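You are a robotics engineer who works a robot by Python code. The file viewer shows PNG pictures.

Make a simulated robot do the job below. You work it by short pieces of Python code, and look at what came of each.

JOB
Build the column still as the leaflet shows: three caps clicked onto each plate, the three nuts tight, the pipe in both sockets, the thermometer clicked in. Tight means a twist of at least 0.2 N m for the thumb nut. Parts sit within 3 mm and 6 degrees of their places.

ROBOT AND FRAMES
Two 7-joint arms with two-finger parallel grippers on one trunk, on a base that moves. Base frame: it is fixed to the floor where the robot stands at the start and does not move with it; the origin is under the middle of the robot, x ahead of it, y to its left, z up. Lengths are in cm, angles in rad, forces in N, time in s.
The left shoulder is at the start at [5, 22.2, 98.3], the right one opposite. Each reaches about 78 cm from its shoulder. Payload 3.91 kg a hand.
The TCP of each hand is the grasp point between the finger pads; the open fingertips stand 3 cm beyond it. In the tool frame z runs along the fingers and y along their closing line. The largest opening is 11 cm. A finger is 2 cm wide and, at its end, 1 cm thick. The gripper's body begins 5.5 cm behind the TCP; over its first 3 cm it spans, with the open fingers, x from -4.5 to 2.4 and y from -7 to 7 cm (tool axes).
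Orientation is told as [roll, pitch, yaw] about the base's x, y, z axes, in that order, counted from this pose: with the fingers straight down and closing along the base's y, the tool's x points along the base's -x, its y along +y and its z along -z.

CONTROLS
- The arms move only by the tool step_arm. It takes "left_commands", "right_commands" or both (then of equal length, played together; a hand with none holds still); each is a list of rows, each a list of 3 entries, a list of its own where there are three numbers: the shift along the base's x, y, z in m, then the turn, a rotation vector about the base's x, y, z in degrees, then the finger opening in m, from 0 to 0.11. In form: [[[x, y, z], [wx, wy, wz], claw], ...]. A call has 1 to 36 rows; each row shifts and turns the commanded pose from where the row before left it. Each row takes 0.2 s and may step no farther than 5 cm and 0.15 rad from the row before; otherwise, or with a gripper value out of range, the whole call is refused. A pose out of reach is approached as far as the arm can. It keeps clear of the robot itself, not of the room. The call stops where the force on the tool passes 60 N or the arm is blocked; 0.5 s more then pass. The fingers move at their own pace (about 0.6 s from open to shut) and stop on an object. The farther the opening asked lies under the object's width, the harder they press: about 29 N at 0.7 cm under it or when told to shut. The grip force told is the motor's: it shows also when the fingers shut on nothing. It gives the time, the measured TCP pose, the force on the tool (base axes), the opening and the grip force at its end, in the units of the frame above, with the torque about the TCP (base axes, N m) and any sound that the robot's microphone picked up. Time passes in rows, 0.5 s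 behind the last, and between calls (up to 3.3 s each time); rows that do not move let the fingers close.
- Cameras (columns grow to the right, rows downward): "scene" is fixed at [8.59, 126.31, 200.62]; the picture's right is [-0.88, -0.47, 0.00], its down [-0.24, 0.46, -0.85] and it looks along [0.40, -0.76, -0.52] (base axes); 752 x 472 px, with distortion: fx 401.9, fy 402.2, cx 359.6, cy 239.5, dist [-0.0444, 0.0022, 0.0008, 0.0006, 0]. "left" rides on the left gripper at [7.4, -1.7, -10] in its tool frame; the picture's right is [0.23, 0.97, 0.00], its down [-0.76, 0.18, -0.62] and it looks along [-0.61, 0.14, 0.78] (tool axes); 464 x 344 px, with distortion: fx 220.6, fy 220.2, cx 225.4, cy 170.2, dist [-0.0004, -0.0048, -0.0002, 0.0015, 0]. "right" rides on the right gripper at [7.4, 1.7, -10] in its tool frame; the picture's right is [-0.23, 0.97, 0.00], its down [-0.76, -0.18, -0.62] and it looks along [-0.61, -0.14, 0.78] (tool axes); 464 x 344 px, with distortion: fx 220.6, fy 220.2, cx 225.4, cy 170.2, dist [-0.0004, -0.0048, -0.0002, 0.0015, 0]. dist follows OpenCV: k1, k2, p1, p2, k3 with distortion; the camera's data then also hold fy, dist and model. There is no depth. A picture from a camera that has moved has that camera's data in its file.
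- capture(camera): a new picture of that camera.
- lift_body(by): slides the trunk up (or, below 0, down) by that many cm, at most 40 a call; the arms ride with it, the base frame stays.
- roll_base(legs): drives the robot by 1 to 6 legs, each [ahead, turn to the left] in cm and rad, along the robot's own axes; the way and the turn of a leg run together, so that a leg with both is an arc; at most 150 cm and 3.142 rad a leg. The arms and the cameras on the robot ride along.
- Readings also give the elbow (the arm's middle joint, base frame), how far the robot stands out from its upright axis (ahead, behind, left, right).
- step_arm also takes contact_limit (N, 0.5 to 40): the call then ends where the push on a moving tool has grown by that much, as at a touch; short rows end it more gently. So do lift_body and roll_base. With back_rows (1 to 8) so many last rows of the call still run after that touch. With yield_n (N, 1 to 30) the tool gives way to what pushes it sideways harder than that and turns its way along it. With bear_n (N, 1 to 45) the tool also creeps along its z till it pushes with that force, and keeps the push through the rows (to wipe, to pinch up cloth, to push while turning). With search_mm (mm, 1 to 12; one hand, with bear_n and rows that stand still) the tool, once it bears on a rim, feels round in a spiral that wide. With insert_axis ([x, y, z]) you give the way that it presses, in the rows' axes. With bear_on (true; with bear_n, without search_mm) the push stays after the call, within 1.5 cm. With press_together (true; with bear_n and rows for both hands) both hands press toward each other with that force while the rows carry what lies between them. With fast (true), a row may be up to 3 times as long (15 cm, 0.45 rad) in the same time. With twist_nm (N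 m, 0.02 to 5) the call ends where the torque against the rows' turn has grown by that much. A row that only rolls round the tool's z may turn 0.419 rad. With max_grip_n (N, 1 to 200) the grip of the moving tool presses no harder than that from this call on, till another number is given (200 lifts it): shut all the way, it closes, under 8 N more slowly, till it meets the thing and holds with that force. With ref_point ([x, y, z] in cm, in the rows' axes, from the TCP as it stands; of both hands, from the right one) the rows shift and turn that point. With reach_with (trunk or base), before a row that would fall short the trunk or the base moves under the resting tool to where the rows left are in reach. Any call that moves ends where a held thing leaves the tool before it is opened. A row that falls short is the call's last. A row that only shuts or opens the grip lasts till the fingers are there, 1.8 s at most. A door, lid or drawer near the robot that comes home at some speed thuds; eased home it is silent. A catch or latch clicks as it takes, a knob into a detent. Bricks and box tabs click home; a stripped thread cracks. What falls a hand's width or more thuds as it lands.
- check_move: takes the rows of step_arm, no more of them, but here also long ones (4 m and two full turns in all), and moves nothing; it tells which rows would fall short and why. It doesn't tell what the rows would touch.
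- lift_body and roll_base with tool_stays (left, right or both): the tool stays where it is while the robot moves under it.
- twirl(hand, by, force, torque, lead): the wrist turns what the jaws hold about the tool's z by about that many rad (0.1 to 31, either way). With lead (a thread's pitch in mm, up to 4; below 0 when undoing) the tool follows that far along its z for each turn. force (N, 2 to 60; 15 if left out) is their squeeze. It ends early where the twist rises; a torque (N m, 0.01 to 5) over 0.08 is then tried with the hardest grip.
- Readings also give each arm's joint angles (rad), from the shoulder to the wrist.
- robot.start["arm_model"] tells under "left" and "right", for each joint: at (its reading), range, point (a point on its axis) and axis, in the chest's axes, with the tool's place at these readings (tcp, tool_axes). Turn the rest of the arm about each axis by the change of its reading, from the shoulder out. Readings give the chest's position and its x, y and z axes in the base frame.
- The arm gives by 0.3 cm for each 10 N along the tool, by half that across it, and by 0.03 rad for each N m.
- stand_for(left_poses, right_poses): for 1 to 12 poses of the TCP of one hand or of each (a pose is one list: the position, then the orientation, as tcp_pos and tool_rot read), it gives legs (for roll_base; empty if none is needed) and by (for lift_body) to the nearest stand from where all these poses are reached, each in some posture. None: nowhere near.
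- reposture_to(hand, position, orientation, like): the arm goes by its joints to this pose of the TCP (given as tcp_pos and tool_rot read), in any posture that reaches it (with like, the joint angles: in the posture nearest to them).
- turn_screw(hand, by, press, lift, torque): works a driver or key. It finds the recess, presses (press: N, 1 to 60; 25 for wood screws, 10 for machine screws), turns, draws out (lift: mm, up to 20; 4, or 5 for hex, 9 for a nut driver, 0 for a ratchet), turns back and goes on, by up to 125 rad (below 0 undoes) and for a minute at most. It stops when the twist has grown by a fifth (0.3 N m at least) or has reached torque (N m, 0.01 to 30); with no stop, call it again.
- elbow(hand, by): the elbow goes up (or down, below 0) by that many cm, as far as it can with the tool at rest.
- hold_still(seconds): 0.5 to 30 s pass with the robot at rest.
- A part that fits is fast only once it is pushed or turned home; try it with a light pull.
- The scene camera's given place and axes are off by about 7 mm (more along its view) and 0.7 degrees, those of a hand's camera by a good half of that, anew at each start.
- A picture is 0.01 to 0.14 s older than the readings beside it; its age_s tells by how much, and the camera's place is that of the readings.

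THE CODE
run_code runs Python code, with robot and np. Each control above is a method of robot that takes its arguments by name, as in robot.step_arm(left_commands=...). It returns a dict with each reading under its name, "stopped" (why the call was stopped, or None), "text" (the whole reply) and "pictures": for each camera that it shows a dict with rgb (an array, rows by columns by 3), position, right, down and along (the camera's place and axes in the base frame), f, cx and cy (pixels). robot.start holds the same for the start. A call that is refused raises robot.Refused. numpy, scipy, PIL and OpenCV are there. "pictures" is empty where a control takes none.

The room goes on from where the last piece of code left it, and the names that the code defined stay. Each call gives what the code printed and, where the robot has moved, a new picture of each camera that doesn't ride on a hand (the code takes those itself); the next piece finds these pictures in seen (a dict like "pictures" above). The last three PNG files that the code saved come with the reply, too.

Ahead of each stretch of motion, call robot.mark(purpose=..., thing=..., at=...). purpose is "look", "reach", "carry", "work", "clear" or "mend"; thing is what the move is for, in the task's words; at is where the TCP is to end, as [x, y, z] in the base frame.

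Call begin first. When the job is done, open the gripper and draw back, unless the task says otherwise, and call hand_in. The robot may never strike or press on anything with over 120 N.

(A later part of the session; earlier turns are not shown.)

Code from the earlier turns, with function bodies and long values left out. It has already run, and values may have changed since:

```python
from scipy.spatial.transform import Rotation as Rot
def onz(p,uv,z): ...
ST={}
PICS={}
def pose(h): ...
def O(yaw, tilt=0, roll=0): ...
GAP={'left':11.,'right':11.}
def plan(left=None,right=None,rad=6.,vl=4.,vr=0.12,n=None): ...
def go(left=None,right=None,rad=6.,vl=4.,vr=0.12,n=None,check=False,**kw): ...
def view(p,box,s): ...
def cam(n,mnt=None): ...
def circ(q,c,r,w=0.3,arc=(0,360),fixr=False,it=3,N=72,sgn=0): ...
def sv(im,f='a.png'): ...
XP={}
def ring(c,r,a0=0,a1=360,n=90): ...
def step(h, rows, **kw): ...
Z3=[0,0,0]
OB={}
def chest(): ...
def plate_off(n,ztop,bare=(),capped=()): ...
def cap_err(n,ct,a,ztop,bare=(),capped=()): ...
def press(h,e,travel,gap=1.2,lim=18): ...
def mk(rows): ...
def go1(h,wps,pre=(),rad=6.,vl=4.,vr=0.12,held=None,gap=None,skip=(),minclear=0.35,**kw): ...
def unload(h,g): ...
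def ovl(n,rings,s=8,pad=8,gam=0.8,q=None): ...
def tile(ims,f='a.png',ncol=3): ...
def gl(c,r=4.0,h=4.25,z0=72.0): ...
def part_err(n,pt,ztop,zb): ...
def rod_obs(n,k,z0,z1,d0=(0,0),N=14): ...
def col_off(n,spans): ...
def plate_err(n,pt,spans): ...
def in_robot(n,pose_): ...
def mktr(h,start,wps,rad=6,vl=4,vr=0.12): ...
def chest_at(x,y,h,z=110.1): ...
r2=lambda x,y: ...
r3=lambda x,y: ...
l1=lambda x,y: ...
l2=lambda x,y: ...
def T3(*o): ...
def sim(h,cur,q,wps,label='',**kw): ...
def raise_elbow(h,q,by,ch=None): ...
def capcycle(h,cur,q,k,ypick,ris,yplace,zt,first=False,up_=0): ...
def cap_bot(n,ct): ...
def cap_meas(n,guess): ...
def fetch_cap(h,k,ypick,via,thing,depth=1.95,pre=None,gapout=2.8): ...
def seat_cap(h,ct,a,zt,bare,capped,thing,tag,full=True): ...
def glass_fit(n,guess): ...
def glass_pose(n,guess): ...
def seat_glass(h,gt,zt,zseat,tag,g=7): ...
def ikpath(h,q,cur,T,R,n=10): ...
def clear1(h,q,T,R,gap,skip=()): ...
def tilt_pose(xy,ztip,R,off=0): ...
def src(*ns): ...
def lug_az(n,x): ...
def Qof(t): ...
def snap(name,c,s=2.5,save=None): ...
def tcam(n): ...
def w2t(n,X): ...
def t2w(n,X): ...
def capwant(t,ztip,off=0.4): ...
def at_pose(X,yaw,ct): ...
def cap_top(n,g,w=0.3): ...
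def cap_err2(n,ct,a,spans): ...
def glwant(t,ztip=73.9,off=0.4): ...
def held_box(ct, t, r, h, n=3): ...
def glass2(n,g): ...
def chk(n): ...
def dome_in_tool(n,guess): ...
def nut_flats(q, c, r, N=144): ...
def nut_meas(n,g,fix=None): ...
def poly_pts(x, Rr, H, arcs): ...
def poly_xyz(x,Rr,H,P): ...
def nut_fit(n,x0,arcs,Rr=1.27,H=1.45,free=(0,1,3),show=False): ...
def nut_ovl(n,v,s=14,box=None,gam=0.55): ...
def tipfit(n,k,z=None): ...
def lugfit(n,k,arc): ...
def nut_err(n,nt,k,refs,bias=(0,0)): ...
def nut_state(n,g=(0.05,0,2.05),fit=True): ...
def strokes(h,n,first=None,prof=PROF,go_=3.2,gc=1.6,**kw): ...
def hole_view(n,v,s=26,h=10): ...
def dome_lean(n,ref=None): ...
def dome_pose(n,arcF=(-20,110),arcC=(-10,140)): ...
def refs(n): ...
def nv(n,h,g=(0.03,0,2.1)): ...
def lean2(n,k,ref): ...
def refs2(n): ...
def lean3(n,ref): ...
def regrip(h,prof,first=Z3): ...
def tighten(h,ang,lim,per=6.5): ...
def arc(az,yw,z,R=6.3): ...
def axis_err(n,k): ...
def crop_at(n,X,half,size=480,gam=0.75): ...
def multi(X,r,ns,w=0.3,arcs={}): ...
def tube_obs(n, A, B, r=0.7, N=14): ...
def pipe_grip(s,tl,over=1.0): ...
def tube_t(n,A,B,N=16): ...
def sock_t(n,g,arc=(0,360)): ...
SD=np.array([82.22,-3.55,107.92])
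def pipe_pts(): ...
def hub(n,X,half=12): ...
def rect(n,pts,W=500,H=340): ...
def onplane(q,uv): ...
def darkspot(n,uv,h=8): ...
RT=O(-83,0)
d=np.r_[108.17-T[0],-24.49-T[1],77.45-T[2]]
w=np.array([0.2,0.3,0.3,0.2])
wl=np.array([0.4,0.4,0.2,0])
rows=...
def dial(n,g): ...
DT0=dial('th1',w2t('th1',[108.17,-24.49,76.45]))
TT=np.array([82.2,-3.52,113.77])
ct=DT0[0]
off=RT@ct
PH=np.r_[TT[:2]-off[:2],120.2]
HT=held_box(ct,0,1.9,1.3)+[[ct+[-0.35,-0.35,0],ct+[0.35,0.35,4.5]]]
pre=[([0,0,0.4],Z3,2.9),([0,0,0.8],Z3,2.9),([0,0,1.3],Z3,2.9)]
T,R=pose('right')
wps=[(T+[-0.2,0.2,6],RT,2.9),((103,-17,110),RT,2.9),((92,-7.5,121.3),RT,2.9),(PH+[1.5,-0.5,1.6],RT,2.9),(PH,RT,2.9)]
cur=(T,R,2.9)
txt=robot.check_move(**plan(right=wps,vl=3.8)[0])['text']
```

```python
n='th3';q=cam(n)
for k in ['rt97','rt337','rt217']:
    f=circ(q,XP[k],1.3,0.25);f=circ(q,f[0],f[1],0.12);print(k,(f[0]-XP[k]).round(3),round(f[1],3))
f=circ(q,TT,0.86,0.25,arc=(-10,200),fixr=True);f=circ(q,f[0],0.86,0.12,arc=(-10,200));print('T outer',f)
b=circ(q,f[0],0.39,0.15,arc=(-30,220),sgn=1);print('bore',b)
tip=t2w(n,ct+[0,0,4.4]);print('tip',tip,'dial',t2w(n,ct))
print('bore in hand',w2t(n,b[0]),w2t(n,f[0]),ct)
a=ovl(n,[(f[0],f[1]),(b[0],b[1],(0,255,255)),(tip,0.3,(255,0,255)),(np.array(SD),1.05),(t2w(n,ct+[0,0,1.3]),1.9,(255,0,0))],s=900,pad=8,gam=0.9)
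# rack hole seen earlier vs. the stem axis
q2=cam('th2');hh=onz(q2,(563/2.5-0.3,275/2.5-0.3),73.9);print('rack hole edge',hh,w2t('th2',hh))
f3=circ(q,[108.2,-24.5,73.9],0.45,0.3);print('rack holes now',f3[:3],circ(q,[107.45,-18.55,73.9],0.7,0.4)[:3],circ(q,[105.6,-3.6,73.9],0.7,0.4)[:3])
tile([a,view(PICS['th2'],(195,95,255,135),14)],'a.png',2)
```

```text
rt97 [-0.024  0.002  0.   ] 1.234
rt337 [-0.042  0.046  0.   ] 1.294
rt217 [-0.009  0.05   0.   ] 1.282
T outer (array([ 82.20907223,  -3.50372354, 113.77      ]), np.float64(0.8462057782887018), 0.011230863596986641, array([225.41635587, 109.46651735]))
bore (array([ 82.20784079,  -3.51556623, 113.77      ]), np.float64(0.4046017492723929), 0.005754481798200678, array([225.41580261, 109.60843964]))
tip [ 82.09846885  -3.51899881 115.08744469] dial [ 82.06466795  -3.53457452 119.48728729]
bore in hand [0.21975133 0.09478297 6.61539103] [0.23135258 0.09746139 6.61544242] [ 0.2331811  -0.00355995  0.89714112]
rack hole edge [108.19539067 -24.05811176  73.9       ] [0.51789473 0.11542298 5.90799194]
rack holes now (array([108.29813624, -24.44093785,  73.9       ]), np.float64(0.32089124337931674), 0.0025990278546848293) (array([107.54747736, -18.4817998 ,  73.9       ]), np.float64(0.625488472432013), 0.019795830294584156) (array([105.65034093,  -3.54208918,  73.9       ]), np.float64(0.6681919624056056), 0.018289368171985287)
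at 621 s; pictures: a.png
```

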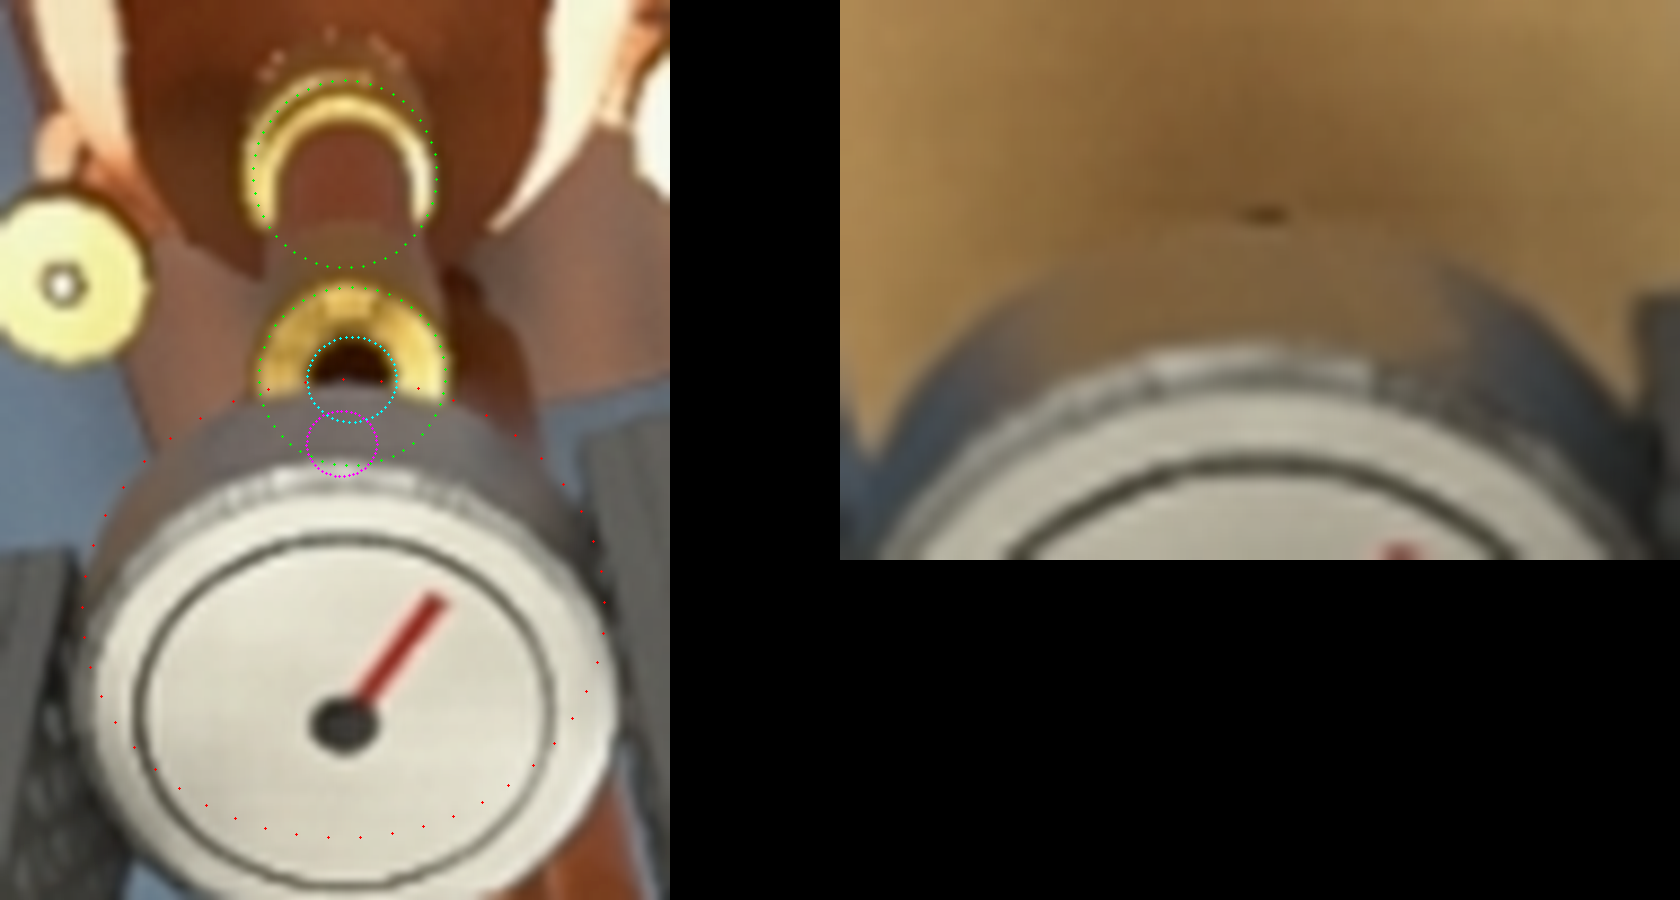

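```python
T,R=PICS['th3']['T'],PICS['th3']['R']
rv=np.degrees(Rot.from_matrix(RT@R.T).as_rotvec());e=b[0][:2]-(T+RT@np.array([0.21,0,3]))[:2];print(rv,e)
rows=[([e[0]/2,e[1]/2,-0.3],rv/2,2.9),([e[0]/2,e[1]/2,-0.4],rv/2,2.9)]+[([0,0,-0.3],Z3,2.9)]*5
r=step('right',rows,contact_limit=5)
if not r['stopped'] and abs(r['right_wrist_force'][2])<3:
    robot.mark(purpose='work',thing='thermometer',at=[82.2,-3.7,117.0])
    r=step('right',[([0,0,-0.2],Z3,2.9)]*4+[([0,0,-0.15],Z3,2.9)]*7,contact_limit=16)
snap('th4','right',save='a.png');dial('th4',ct);snap('ps6','scene',save=False);sv(crop_at('ps6',[82,-4,114],26,800),'b.png')
```

```text
[-0.20257713  0.44026727 -0.06471039] [0.14344314 0.04472134]
t 622.5 stopped: None
  right [82.34, -3.72, 118.11] [ -0.1   0.  -83. ] F [-0.4, 0.1, 0.7] M [0.02, 0.01, 0.02] gap 3.67 grip 28.7 elb [74.75, -31.05, 131.06] q [2.377, 0.269, -1.695, 1.494, -0.801, 1.73, -0.351]
  > right joints allow a turn about the tool's z of: [4.014, -2.793]
  > stops so far: 1
  chest [46.48, -5.39, 110.37]
t 625.6 stopped: stopped in row 11 (right hand): the force on the tool changed by as much as was asked; the commanded pose now lies on the row's line, as far along as the tool got
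  right [82.51, -3.83, 116.99] [ -0.1   0.2 -83.1] F [-0.4, -0.9, 0.1] M [0.01, 0.09, -0.01] gap 3.67 grip 28.7 elb [74.82, -31.06, 130.7] q [2.36, 0.281, -1.696, 1.531, -0.817, 1.703, -0.335]
  > right joints allow a turn about the tool's z of: [4.014, -2.793]
  > heard: snap
  > stops so far: 1
  > stopped in row 11 (right hand): the force on the tool changed by as much as was asked; the commanded pose now lies on the row's line, as far along as the tool got
  chest [46.48, -5.39, 110.35]
th4 dial [ 0.24  -0.004  0.897] 1.343 [ 0.233 -0.005  0.897] 1.443 w [ 82.37  -3.53 116.14]
at 626 s; pictures: scene, a.png, b.png
```

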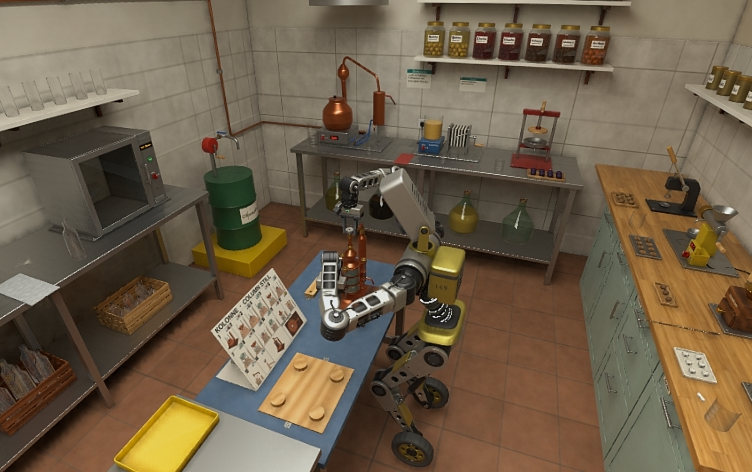

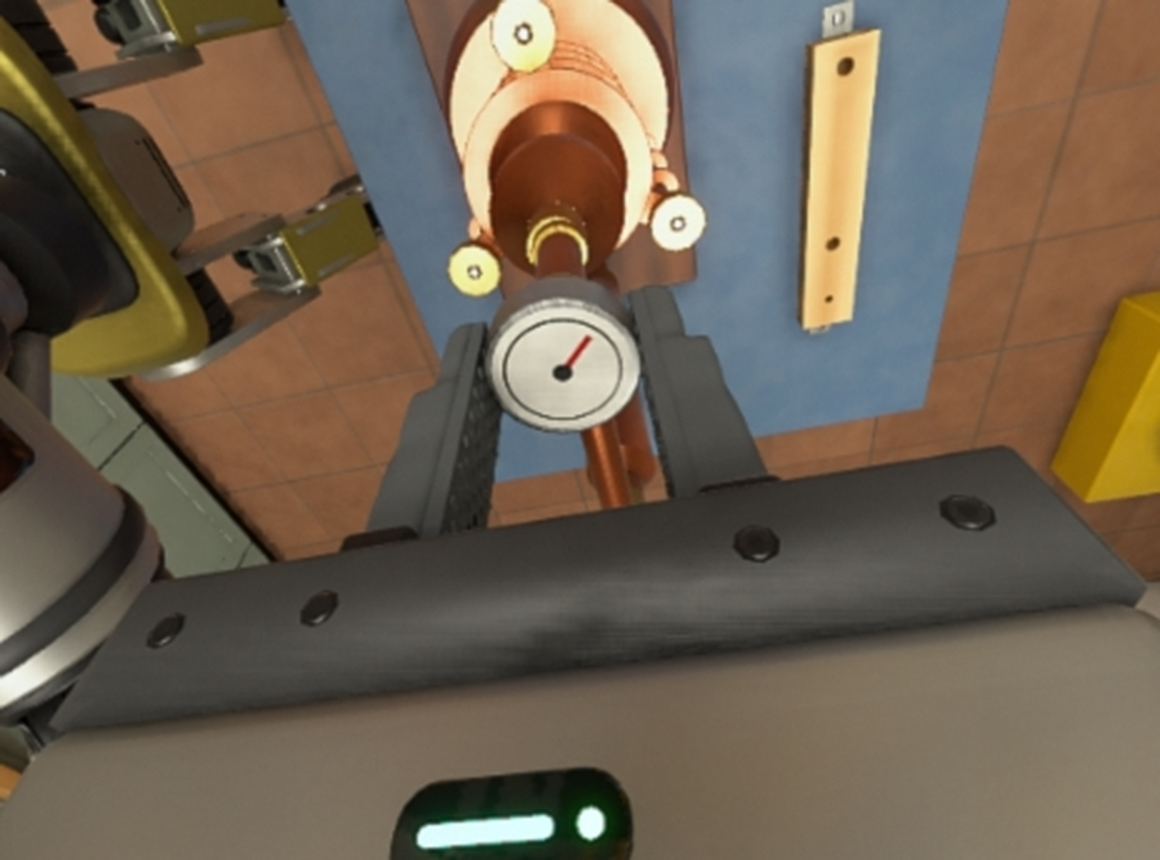

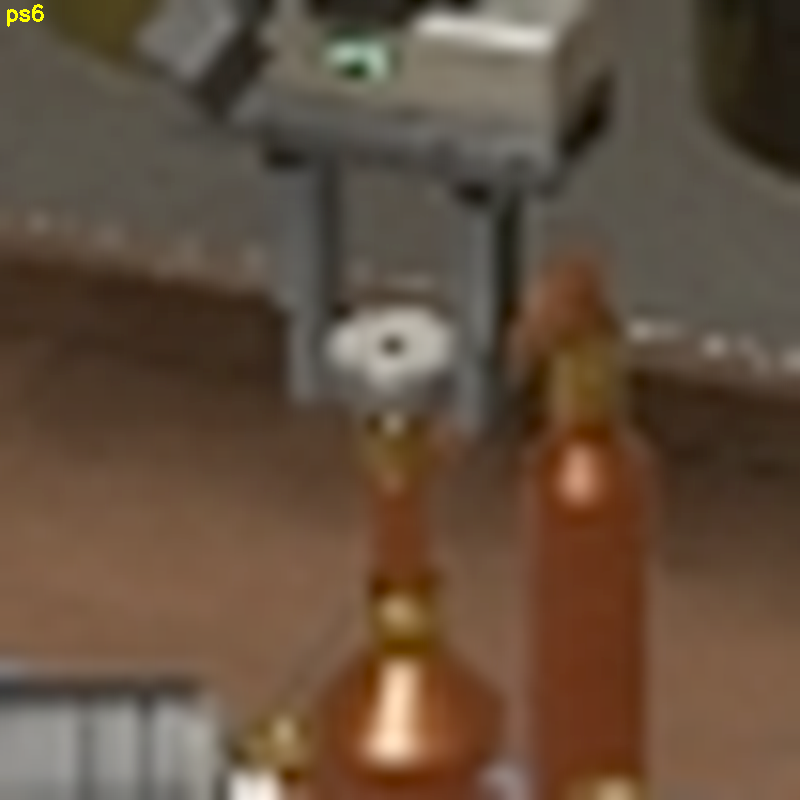

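```python
def refs(n):
    q=cam(n);o=[]
    for k in ['rt97','rt337','rt217']:
        try:
            f=circ(q,XP[k],1.3,0.25);f=circ(q,f[0],f[1],0.12);print(' ',k,(f[0]-XP[k]).round(3),round(f[1],3),round(f[2],3));o.append(f[0]-XP[k])
        except Exception as e: print(' ',k,'not seen')
    return np.mean(o,0)
for n in ['th3','th4']:
    e=refs(n);q=cam(n)
    c1=circ(q,[82.2,-3.53,108.3],0.9,0.15,arc=(-10,200));print(n,'collar',(c1[0]-e).round(3),round(c1[1],3),'dial',(t2w(n,ct)-e).round(3))
T,R=pose('right');cur=(T,R,2.9)
# way out: up, then to the right of the condenser
OB['thermo']=(np.vstack([ring([82.25,-3.53,z],1.9,n=25) for z in(114.8,115.5,116.15)]),0)
W=[(T+[0,0,3.2],RT,5.4),(T+[1,-4,6],RT,5.4),((84,-22,122),O(-75,-10),5.4),((80,-36,112),O(-60,-10),5.4)]
sim('right',(T,R,5.2),ST['right_joint angles'],W,'leave',skip=('table',));GAP['right']=2.9;go(right=W,check=True);
```

```text
rt97 [-0.024  0.002  0.   ] 1.234 0.009
  rt337 [-0.042  0.046  0.   ] 1.294 0.017
  rt217 [-0.009  0.05   0.   ] 1.282 0.01
th3 collar [ 82.306  -3.501 108.3  ] 0.887 dial [ 82.09   -3.567 119.487]
  rt97 [ 0.002 -0.007  0.   ] 1.249 0.012
  rt337 [-0.019  0.002  0.   ] 1.287 0.014
  rt217 [0.015 0.028 0.   ] 1.284 0.01
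th4 collar [ 82.185  -3.659 108.3  ] 1.066 dial [ 82.372  -3.549 116.138]
leave 13 right clear {'thermo': (0.6, 1), 'pipe': (1.9, 0)} ikerr 0.0002 q [ 2.48  1.35 -1.86  1.93 -0.96  2.01 -1.25] elbow [ 62.3 -54.9 116.6]
13 rows: every row is in reach
at 626 s; pictures: scene
```

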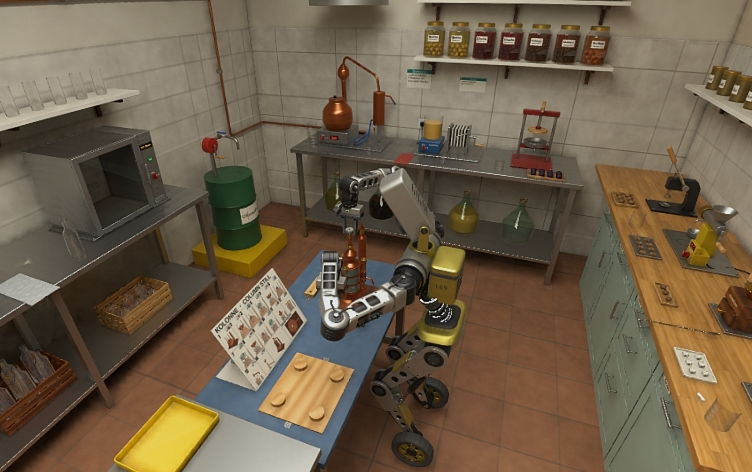

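```python
END=np.array([98,-13,120.5]);RE=O(-98,0)
robot.mark(purpose='clear',thing='thermometer',at=END.tolist())
r=step('right',[([-0.1,0,0.03],Z3,2.9),(Z3,Z3,4.8),(Z3,Z3,5.5)])
snap('th5','right',save=False)
T,R=pose('right')
W=[(T+[0,0,3.4],RT,5.5),(T+[3,-1.5,5.0],RT,5.5),(END,RE,5.5)]
txt=robot.check_move(**plan(right=W,rad=2.5,vl=3.0)[0])['text'];print(txt)
if 'every row is in reach' in txt:
    r=go1('right',W,rad=2.5,vl=3.0,skip=('table',))
snap('end0','right',save='a.png');snap('ps7','scene',save=False);sv(crop_at('ps7',[84,-8,98],55,1000),'b.png')
e=refs('th5');d_=dial('th5',ct);print('dial after release',(t2w('th5',d_[0])-e).round(3))
```

```text
t 626.6 stopped: None
  right [82.37, -3.6, 116.98] [ -0.2   0.1 -83.1] F [-0.2, 0.4, 0.4] M [0.04, -0.03, 0.02] gap 5.45 grip 0.0 elb [74.75, -30.98, 130.58] q [2.36, 0.278, -1.696, 1.529, -0.815, 1.703, -0.333]
  > left_mean force: [-0.22, 0.16, 0.54]
  > right_mean force: [-0.04, 0.21, -0.03]
  > right joints allow a turn about the tool's z of: [4.014, -2.793]
  > stops so far: 1
  chest [46.49, -5.39, 110.37]
every row is in reach
right clear {'thermo': (0.7, 1), 'pipe': (2.1, 0)} ikerr 0.0001 q [ 2.25  0.24 -1.84  0.87 -1.    1.93 -0.69] elbow [ 77.3 -29.8 128.5]
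t 629.1 stopped: None
  right [97.99, -13.18, 120.24] [ -0.1  -0.3 -98. ] F [0.8, 0.2, -0.2] M [-0.02, -0.01, -0.03] gap 5.45 grip 0.1 elb [77.2, -29.93, 128.19] q [2.246, 0.246, -1.834, 0.876, -1.007, 1.929, -0.684]
  > right joints allow a turn about the tool's z of: [3.84, -2.269]
  > stops so far: 1
  chest [46.46, -5.47, 110.43]
  rt97 [-0.04  -0.012  0.   ] 1.24 0.016
  rt337 [-0.051  0.001  0.   ] 1.294 0.017
  rt217 [-0.043  0.021  0.   ] 1.283 0.015
th5 dial [ 0.159 -0.147  0.897] 1.338 [ 0.15  -0.149  0.897] 1.441 w [ 82.15  -3.51 116.21]
dial after release [ 82.197  -3.517 116.208]
at 629 s; pictures: scene, a.png, b.png
```

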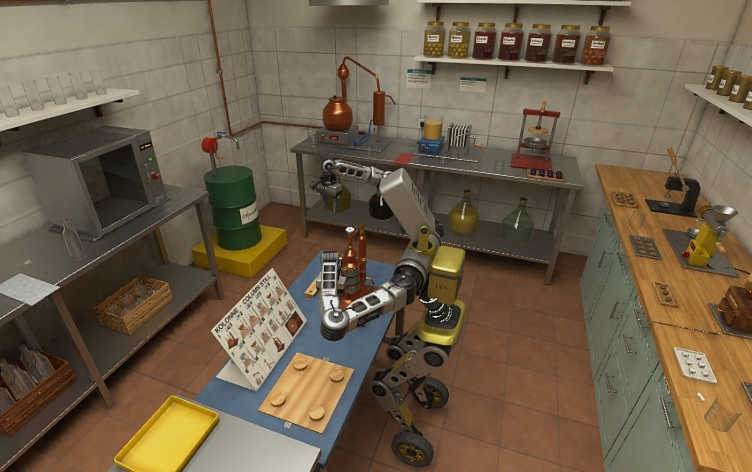

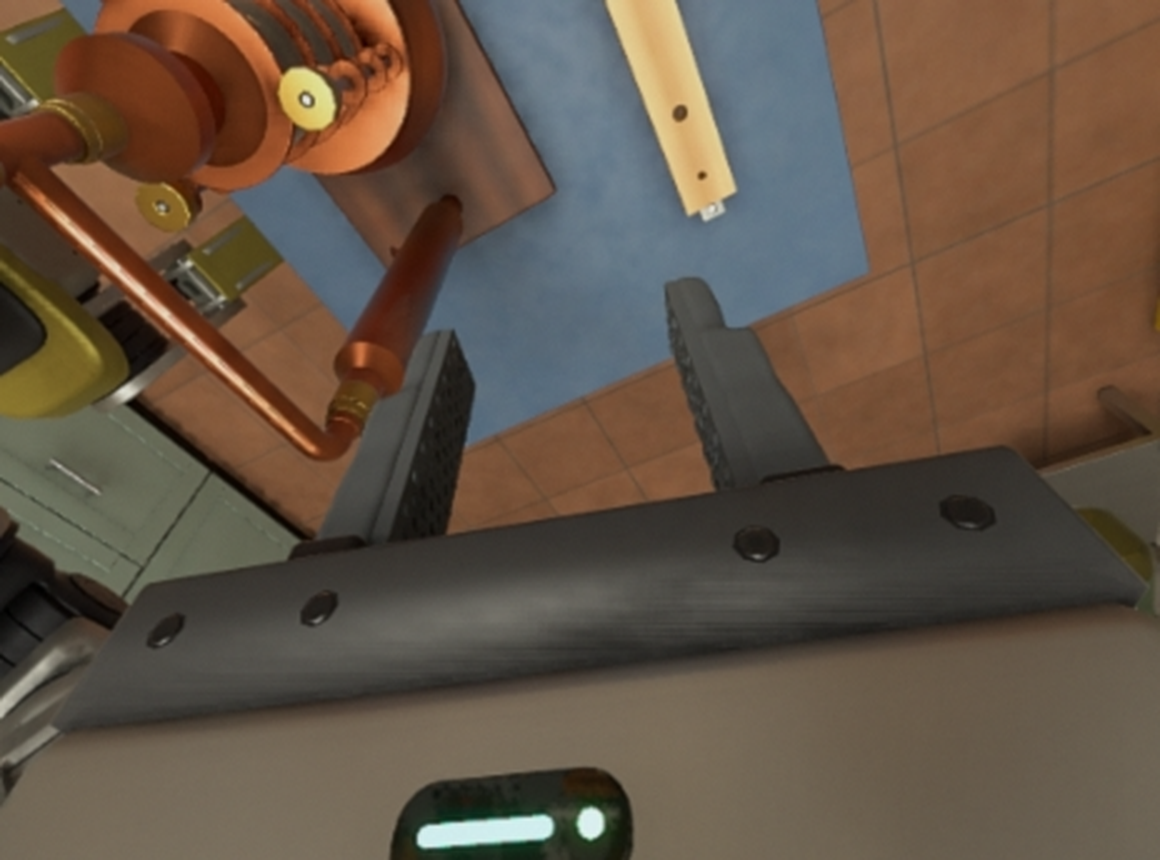

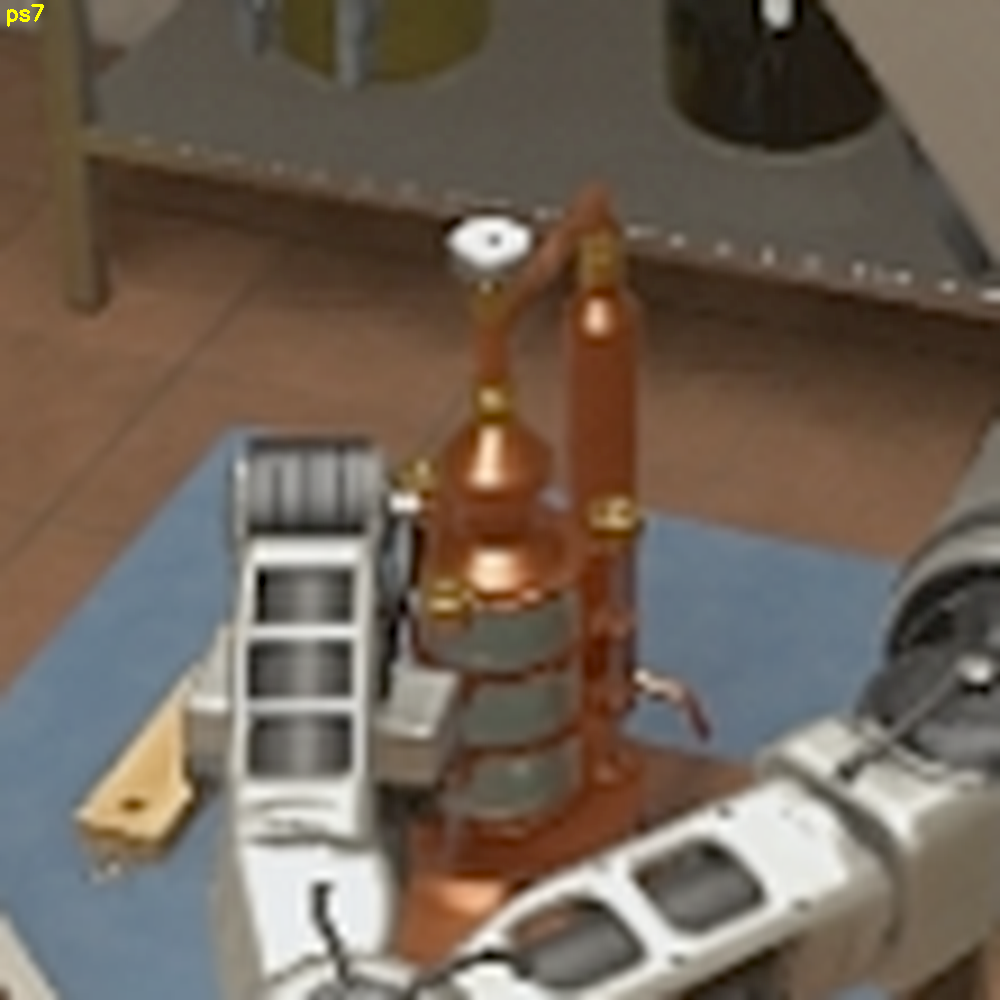

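```python
a=crop_at('end0',[82.2,-3.53,108],26,800,0.7);b=crop_at('end0',[84.18,-18.42,108],26,800,0.7)
tile([a,b],'a.png',2)
sv(view(PICS['ps7'],(180,180,460,470),4),'b.png')
print(ST['left_tcp_pos'],ST['left_finger_gap'],ST['right_tcp_pos'],ST['right_finger_gap'])
```

```text
[76.88, 20.82, 98.02] 4.02 [97.99, -13.18, 120.24] 5.45
at 629 s; pictures: a.png, b.png
```

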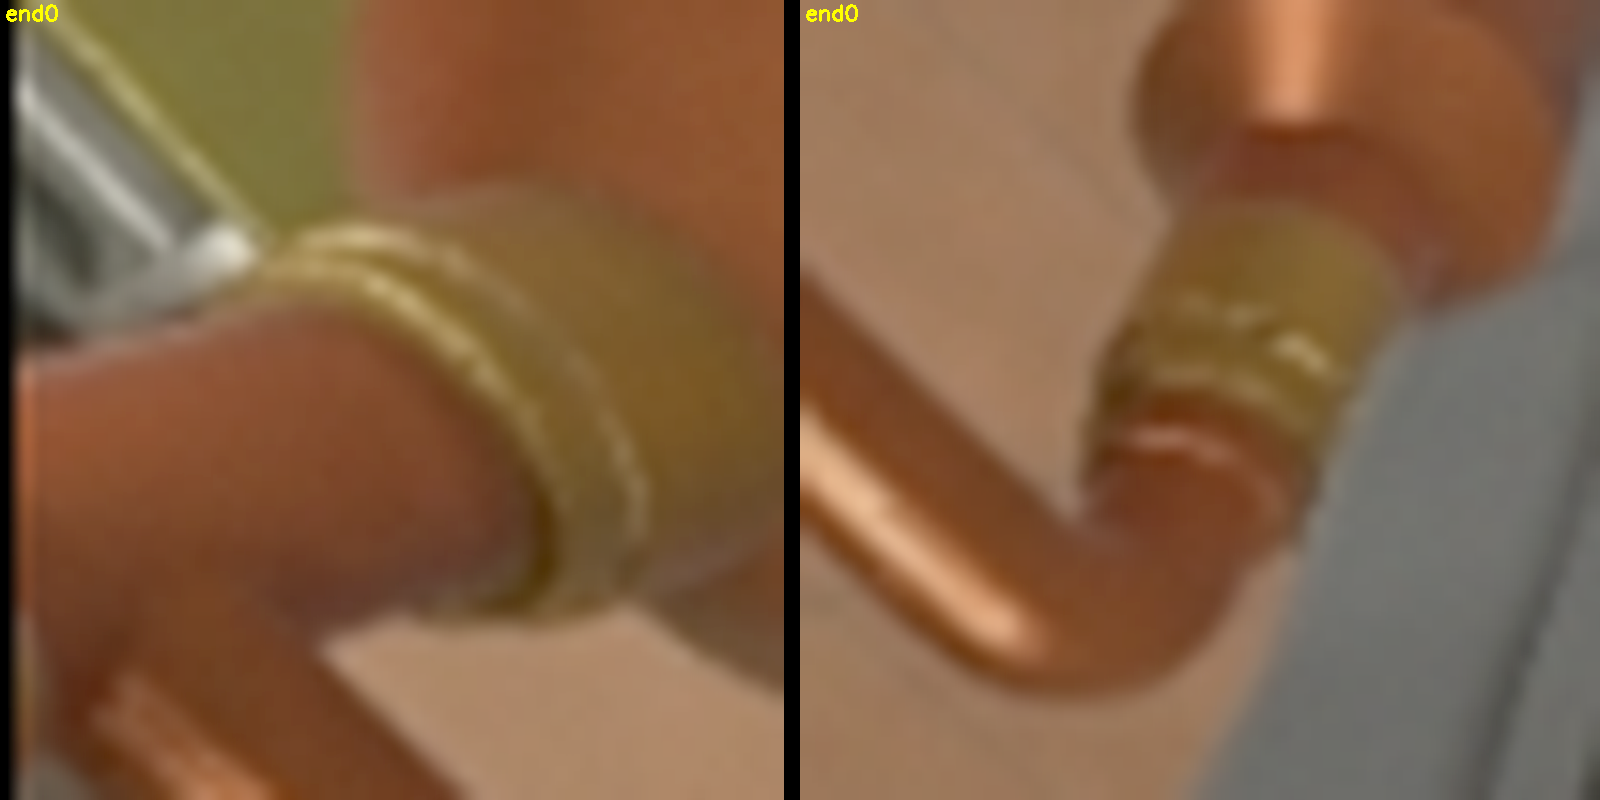

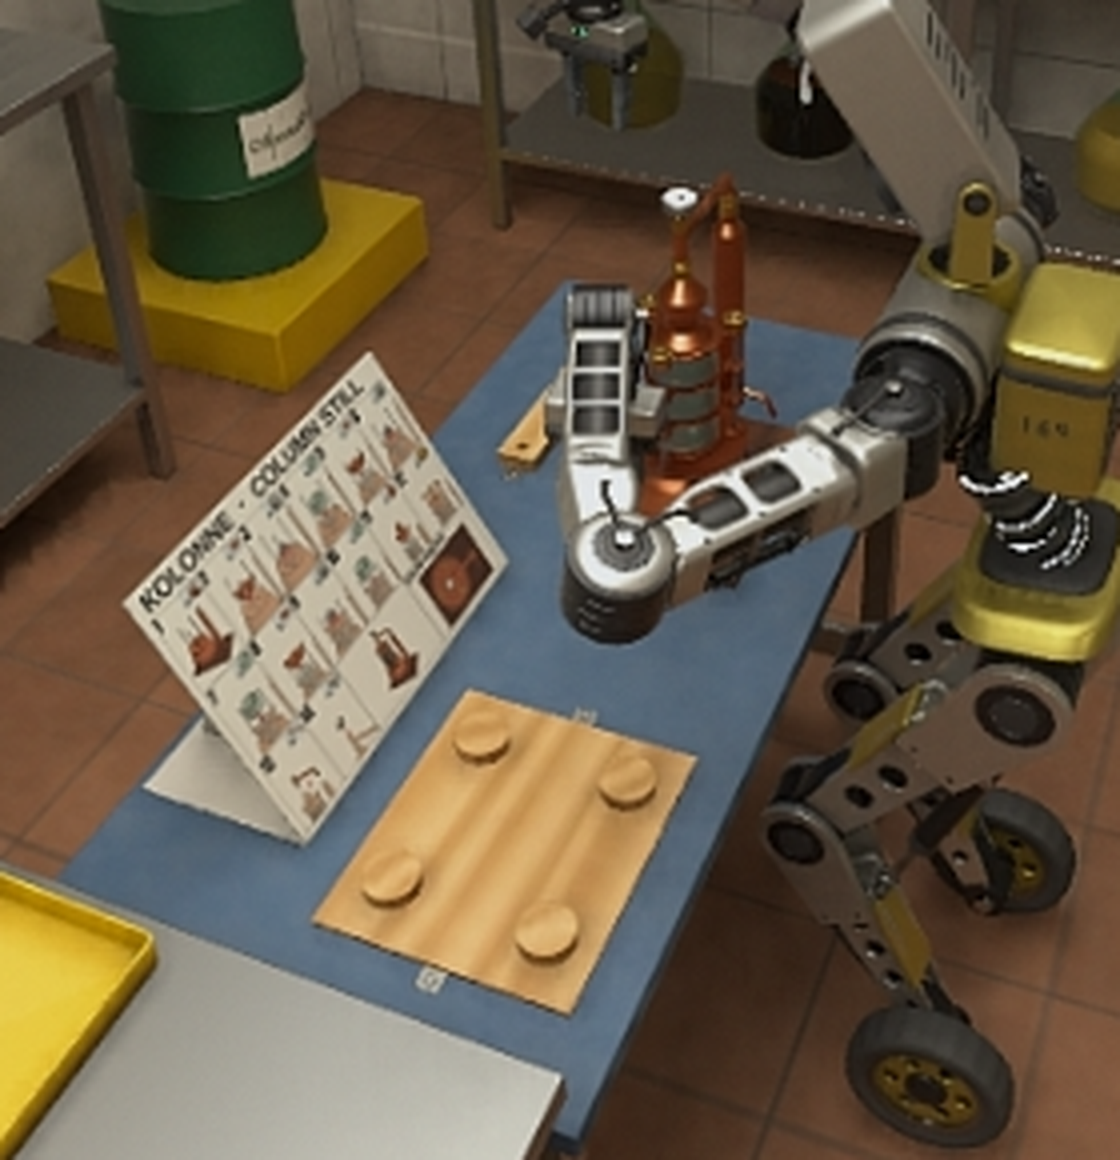

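Request:
hand_in()

```text
Handed in.
```

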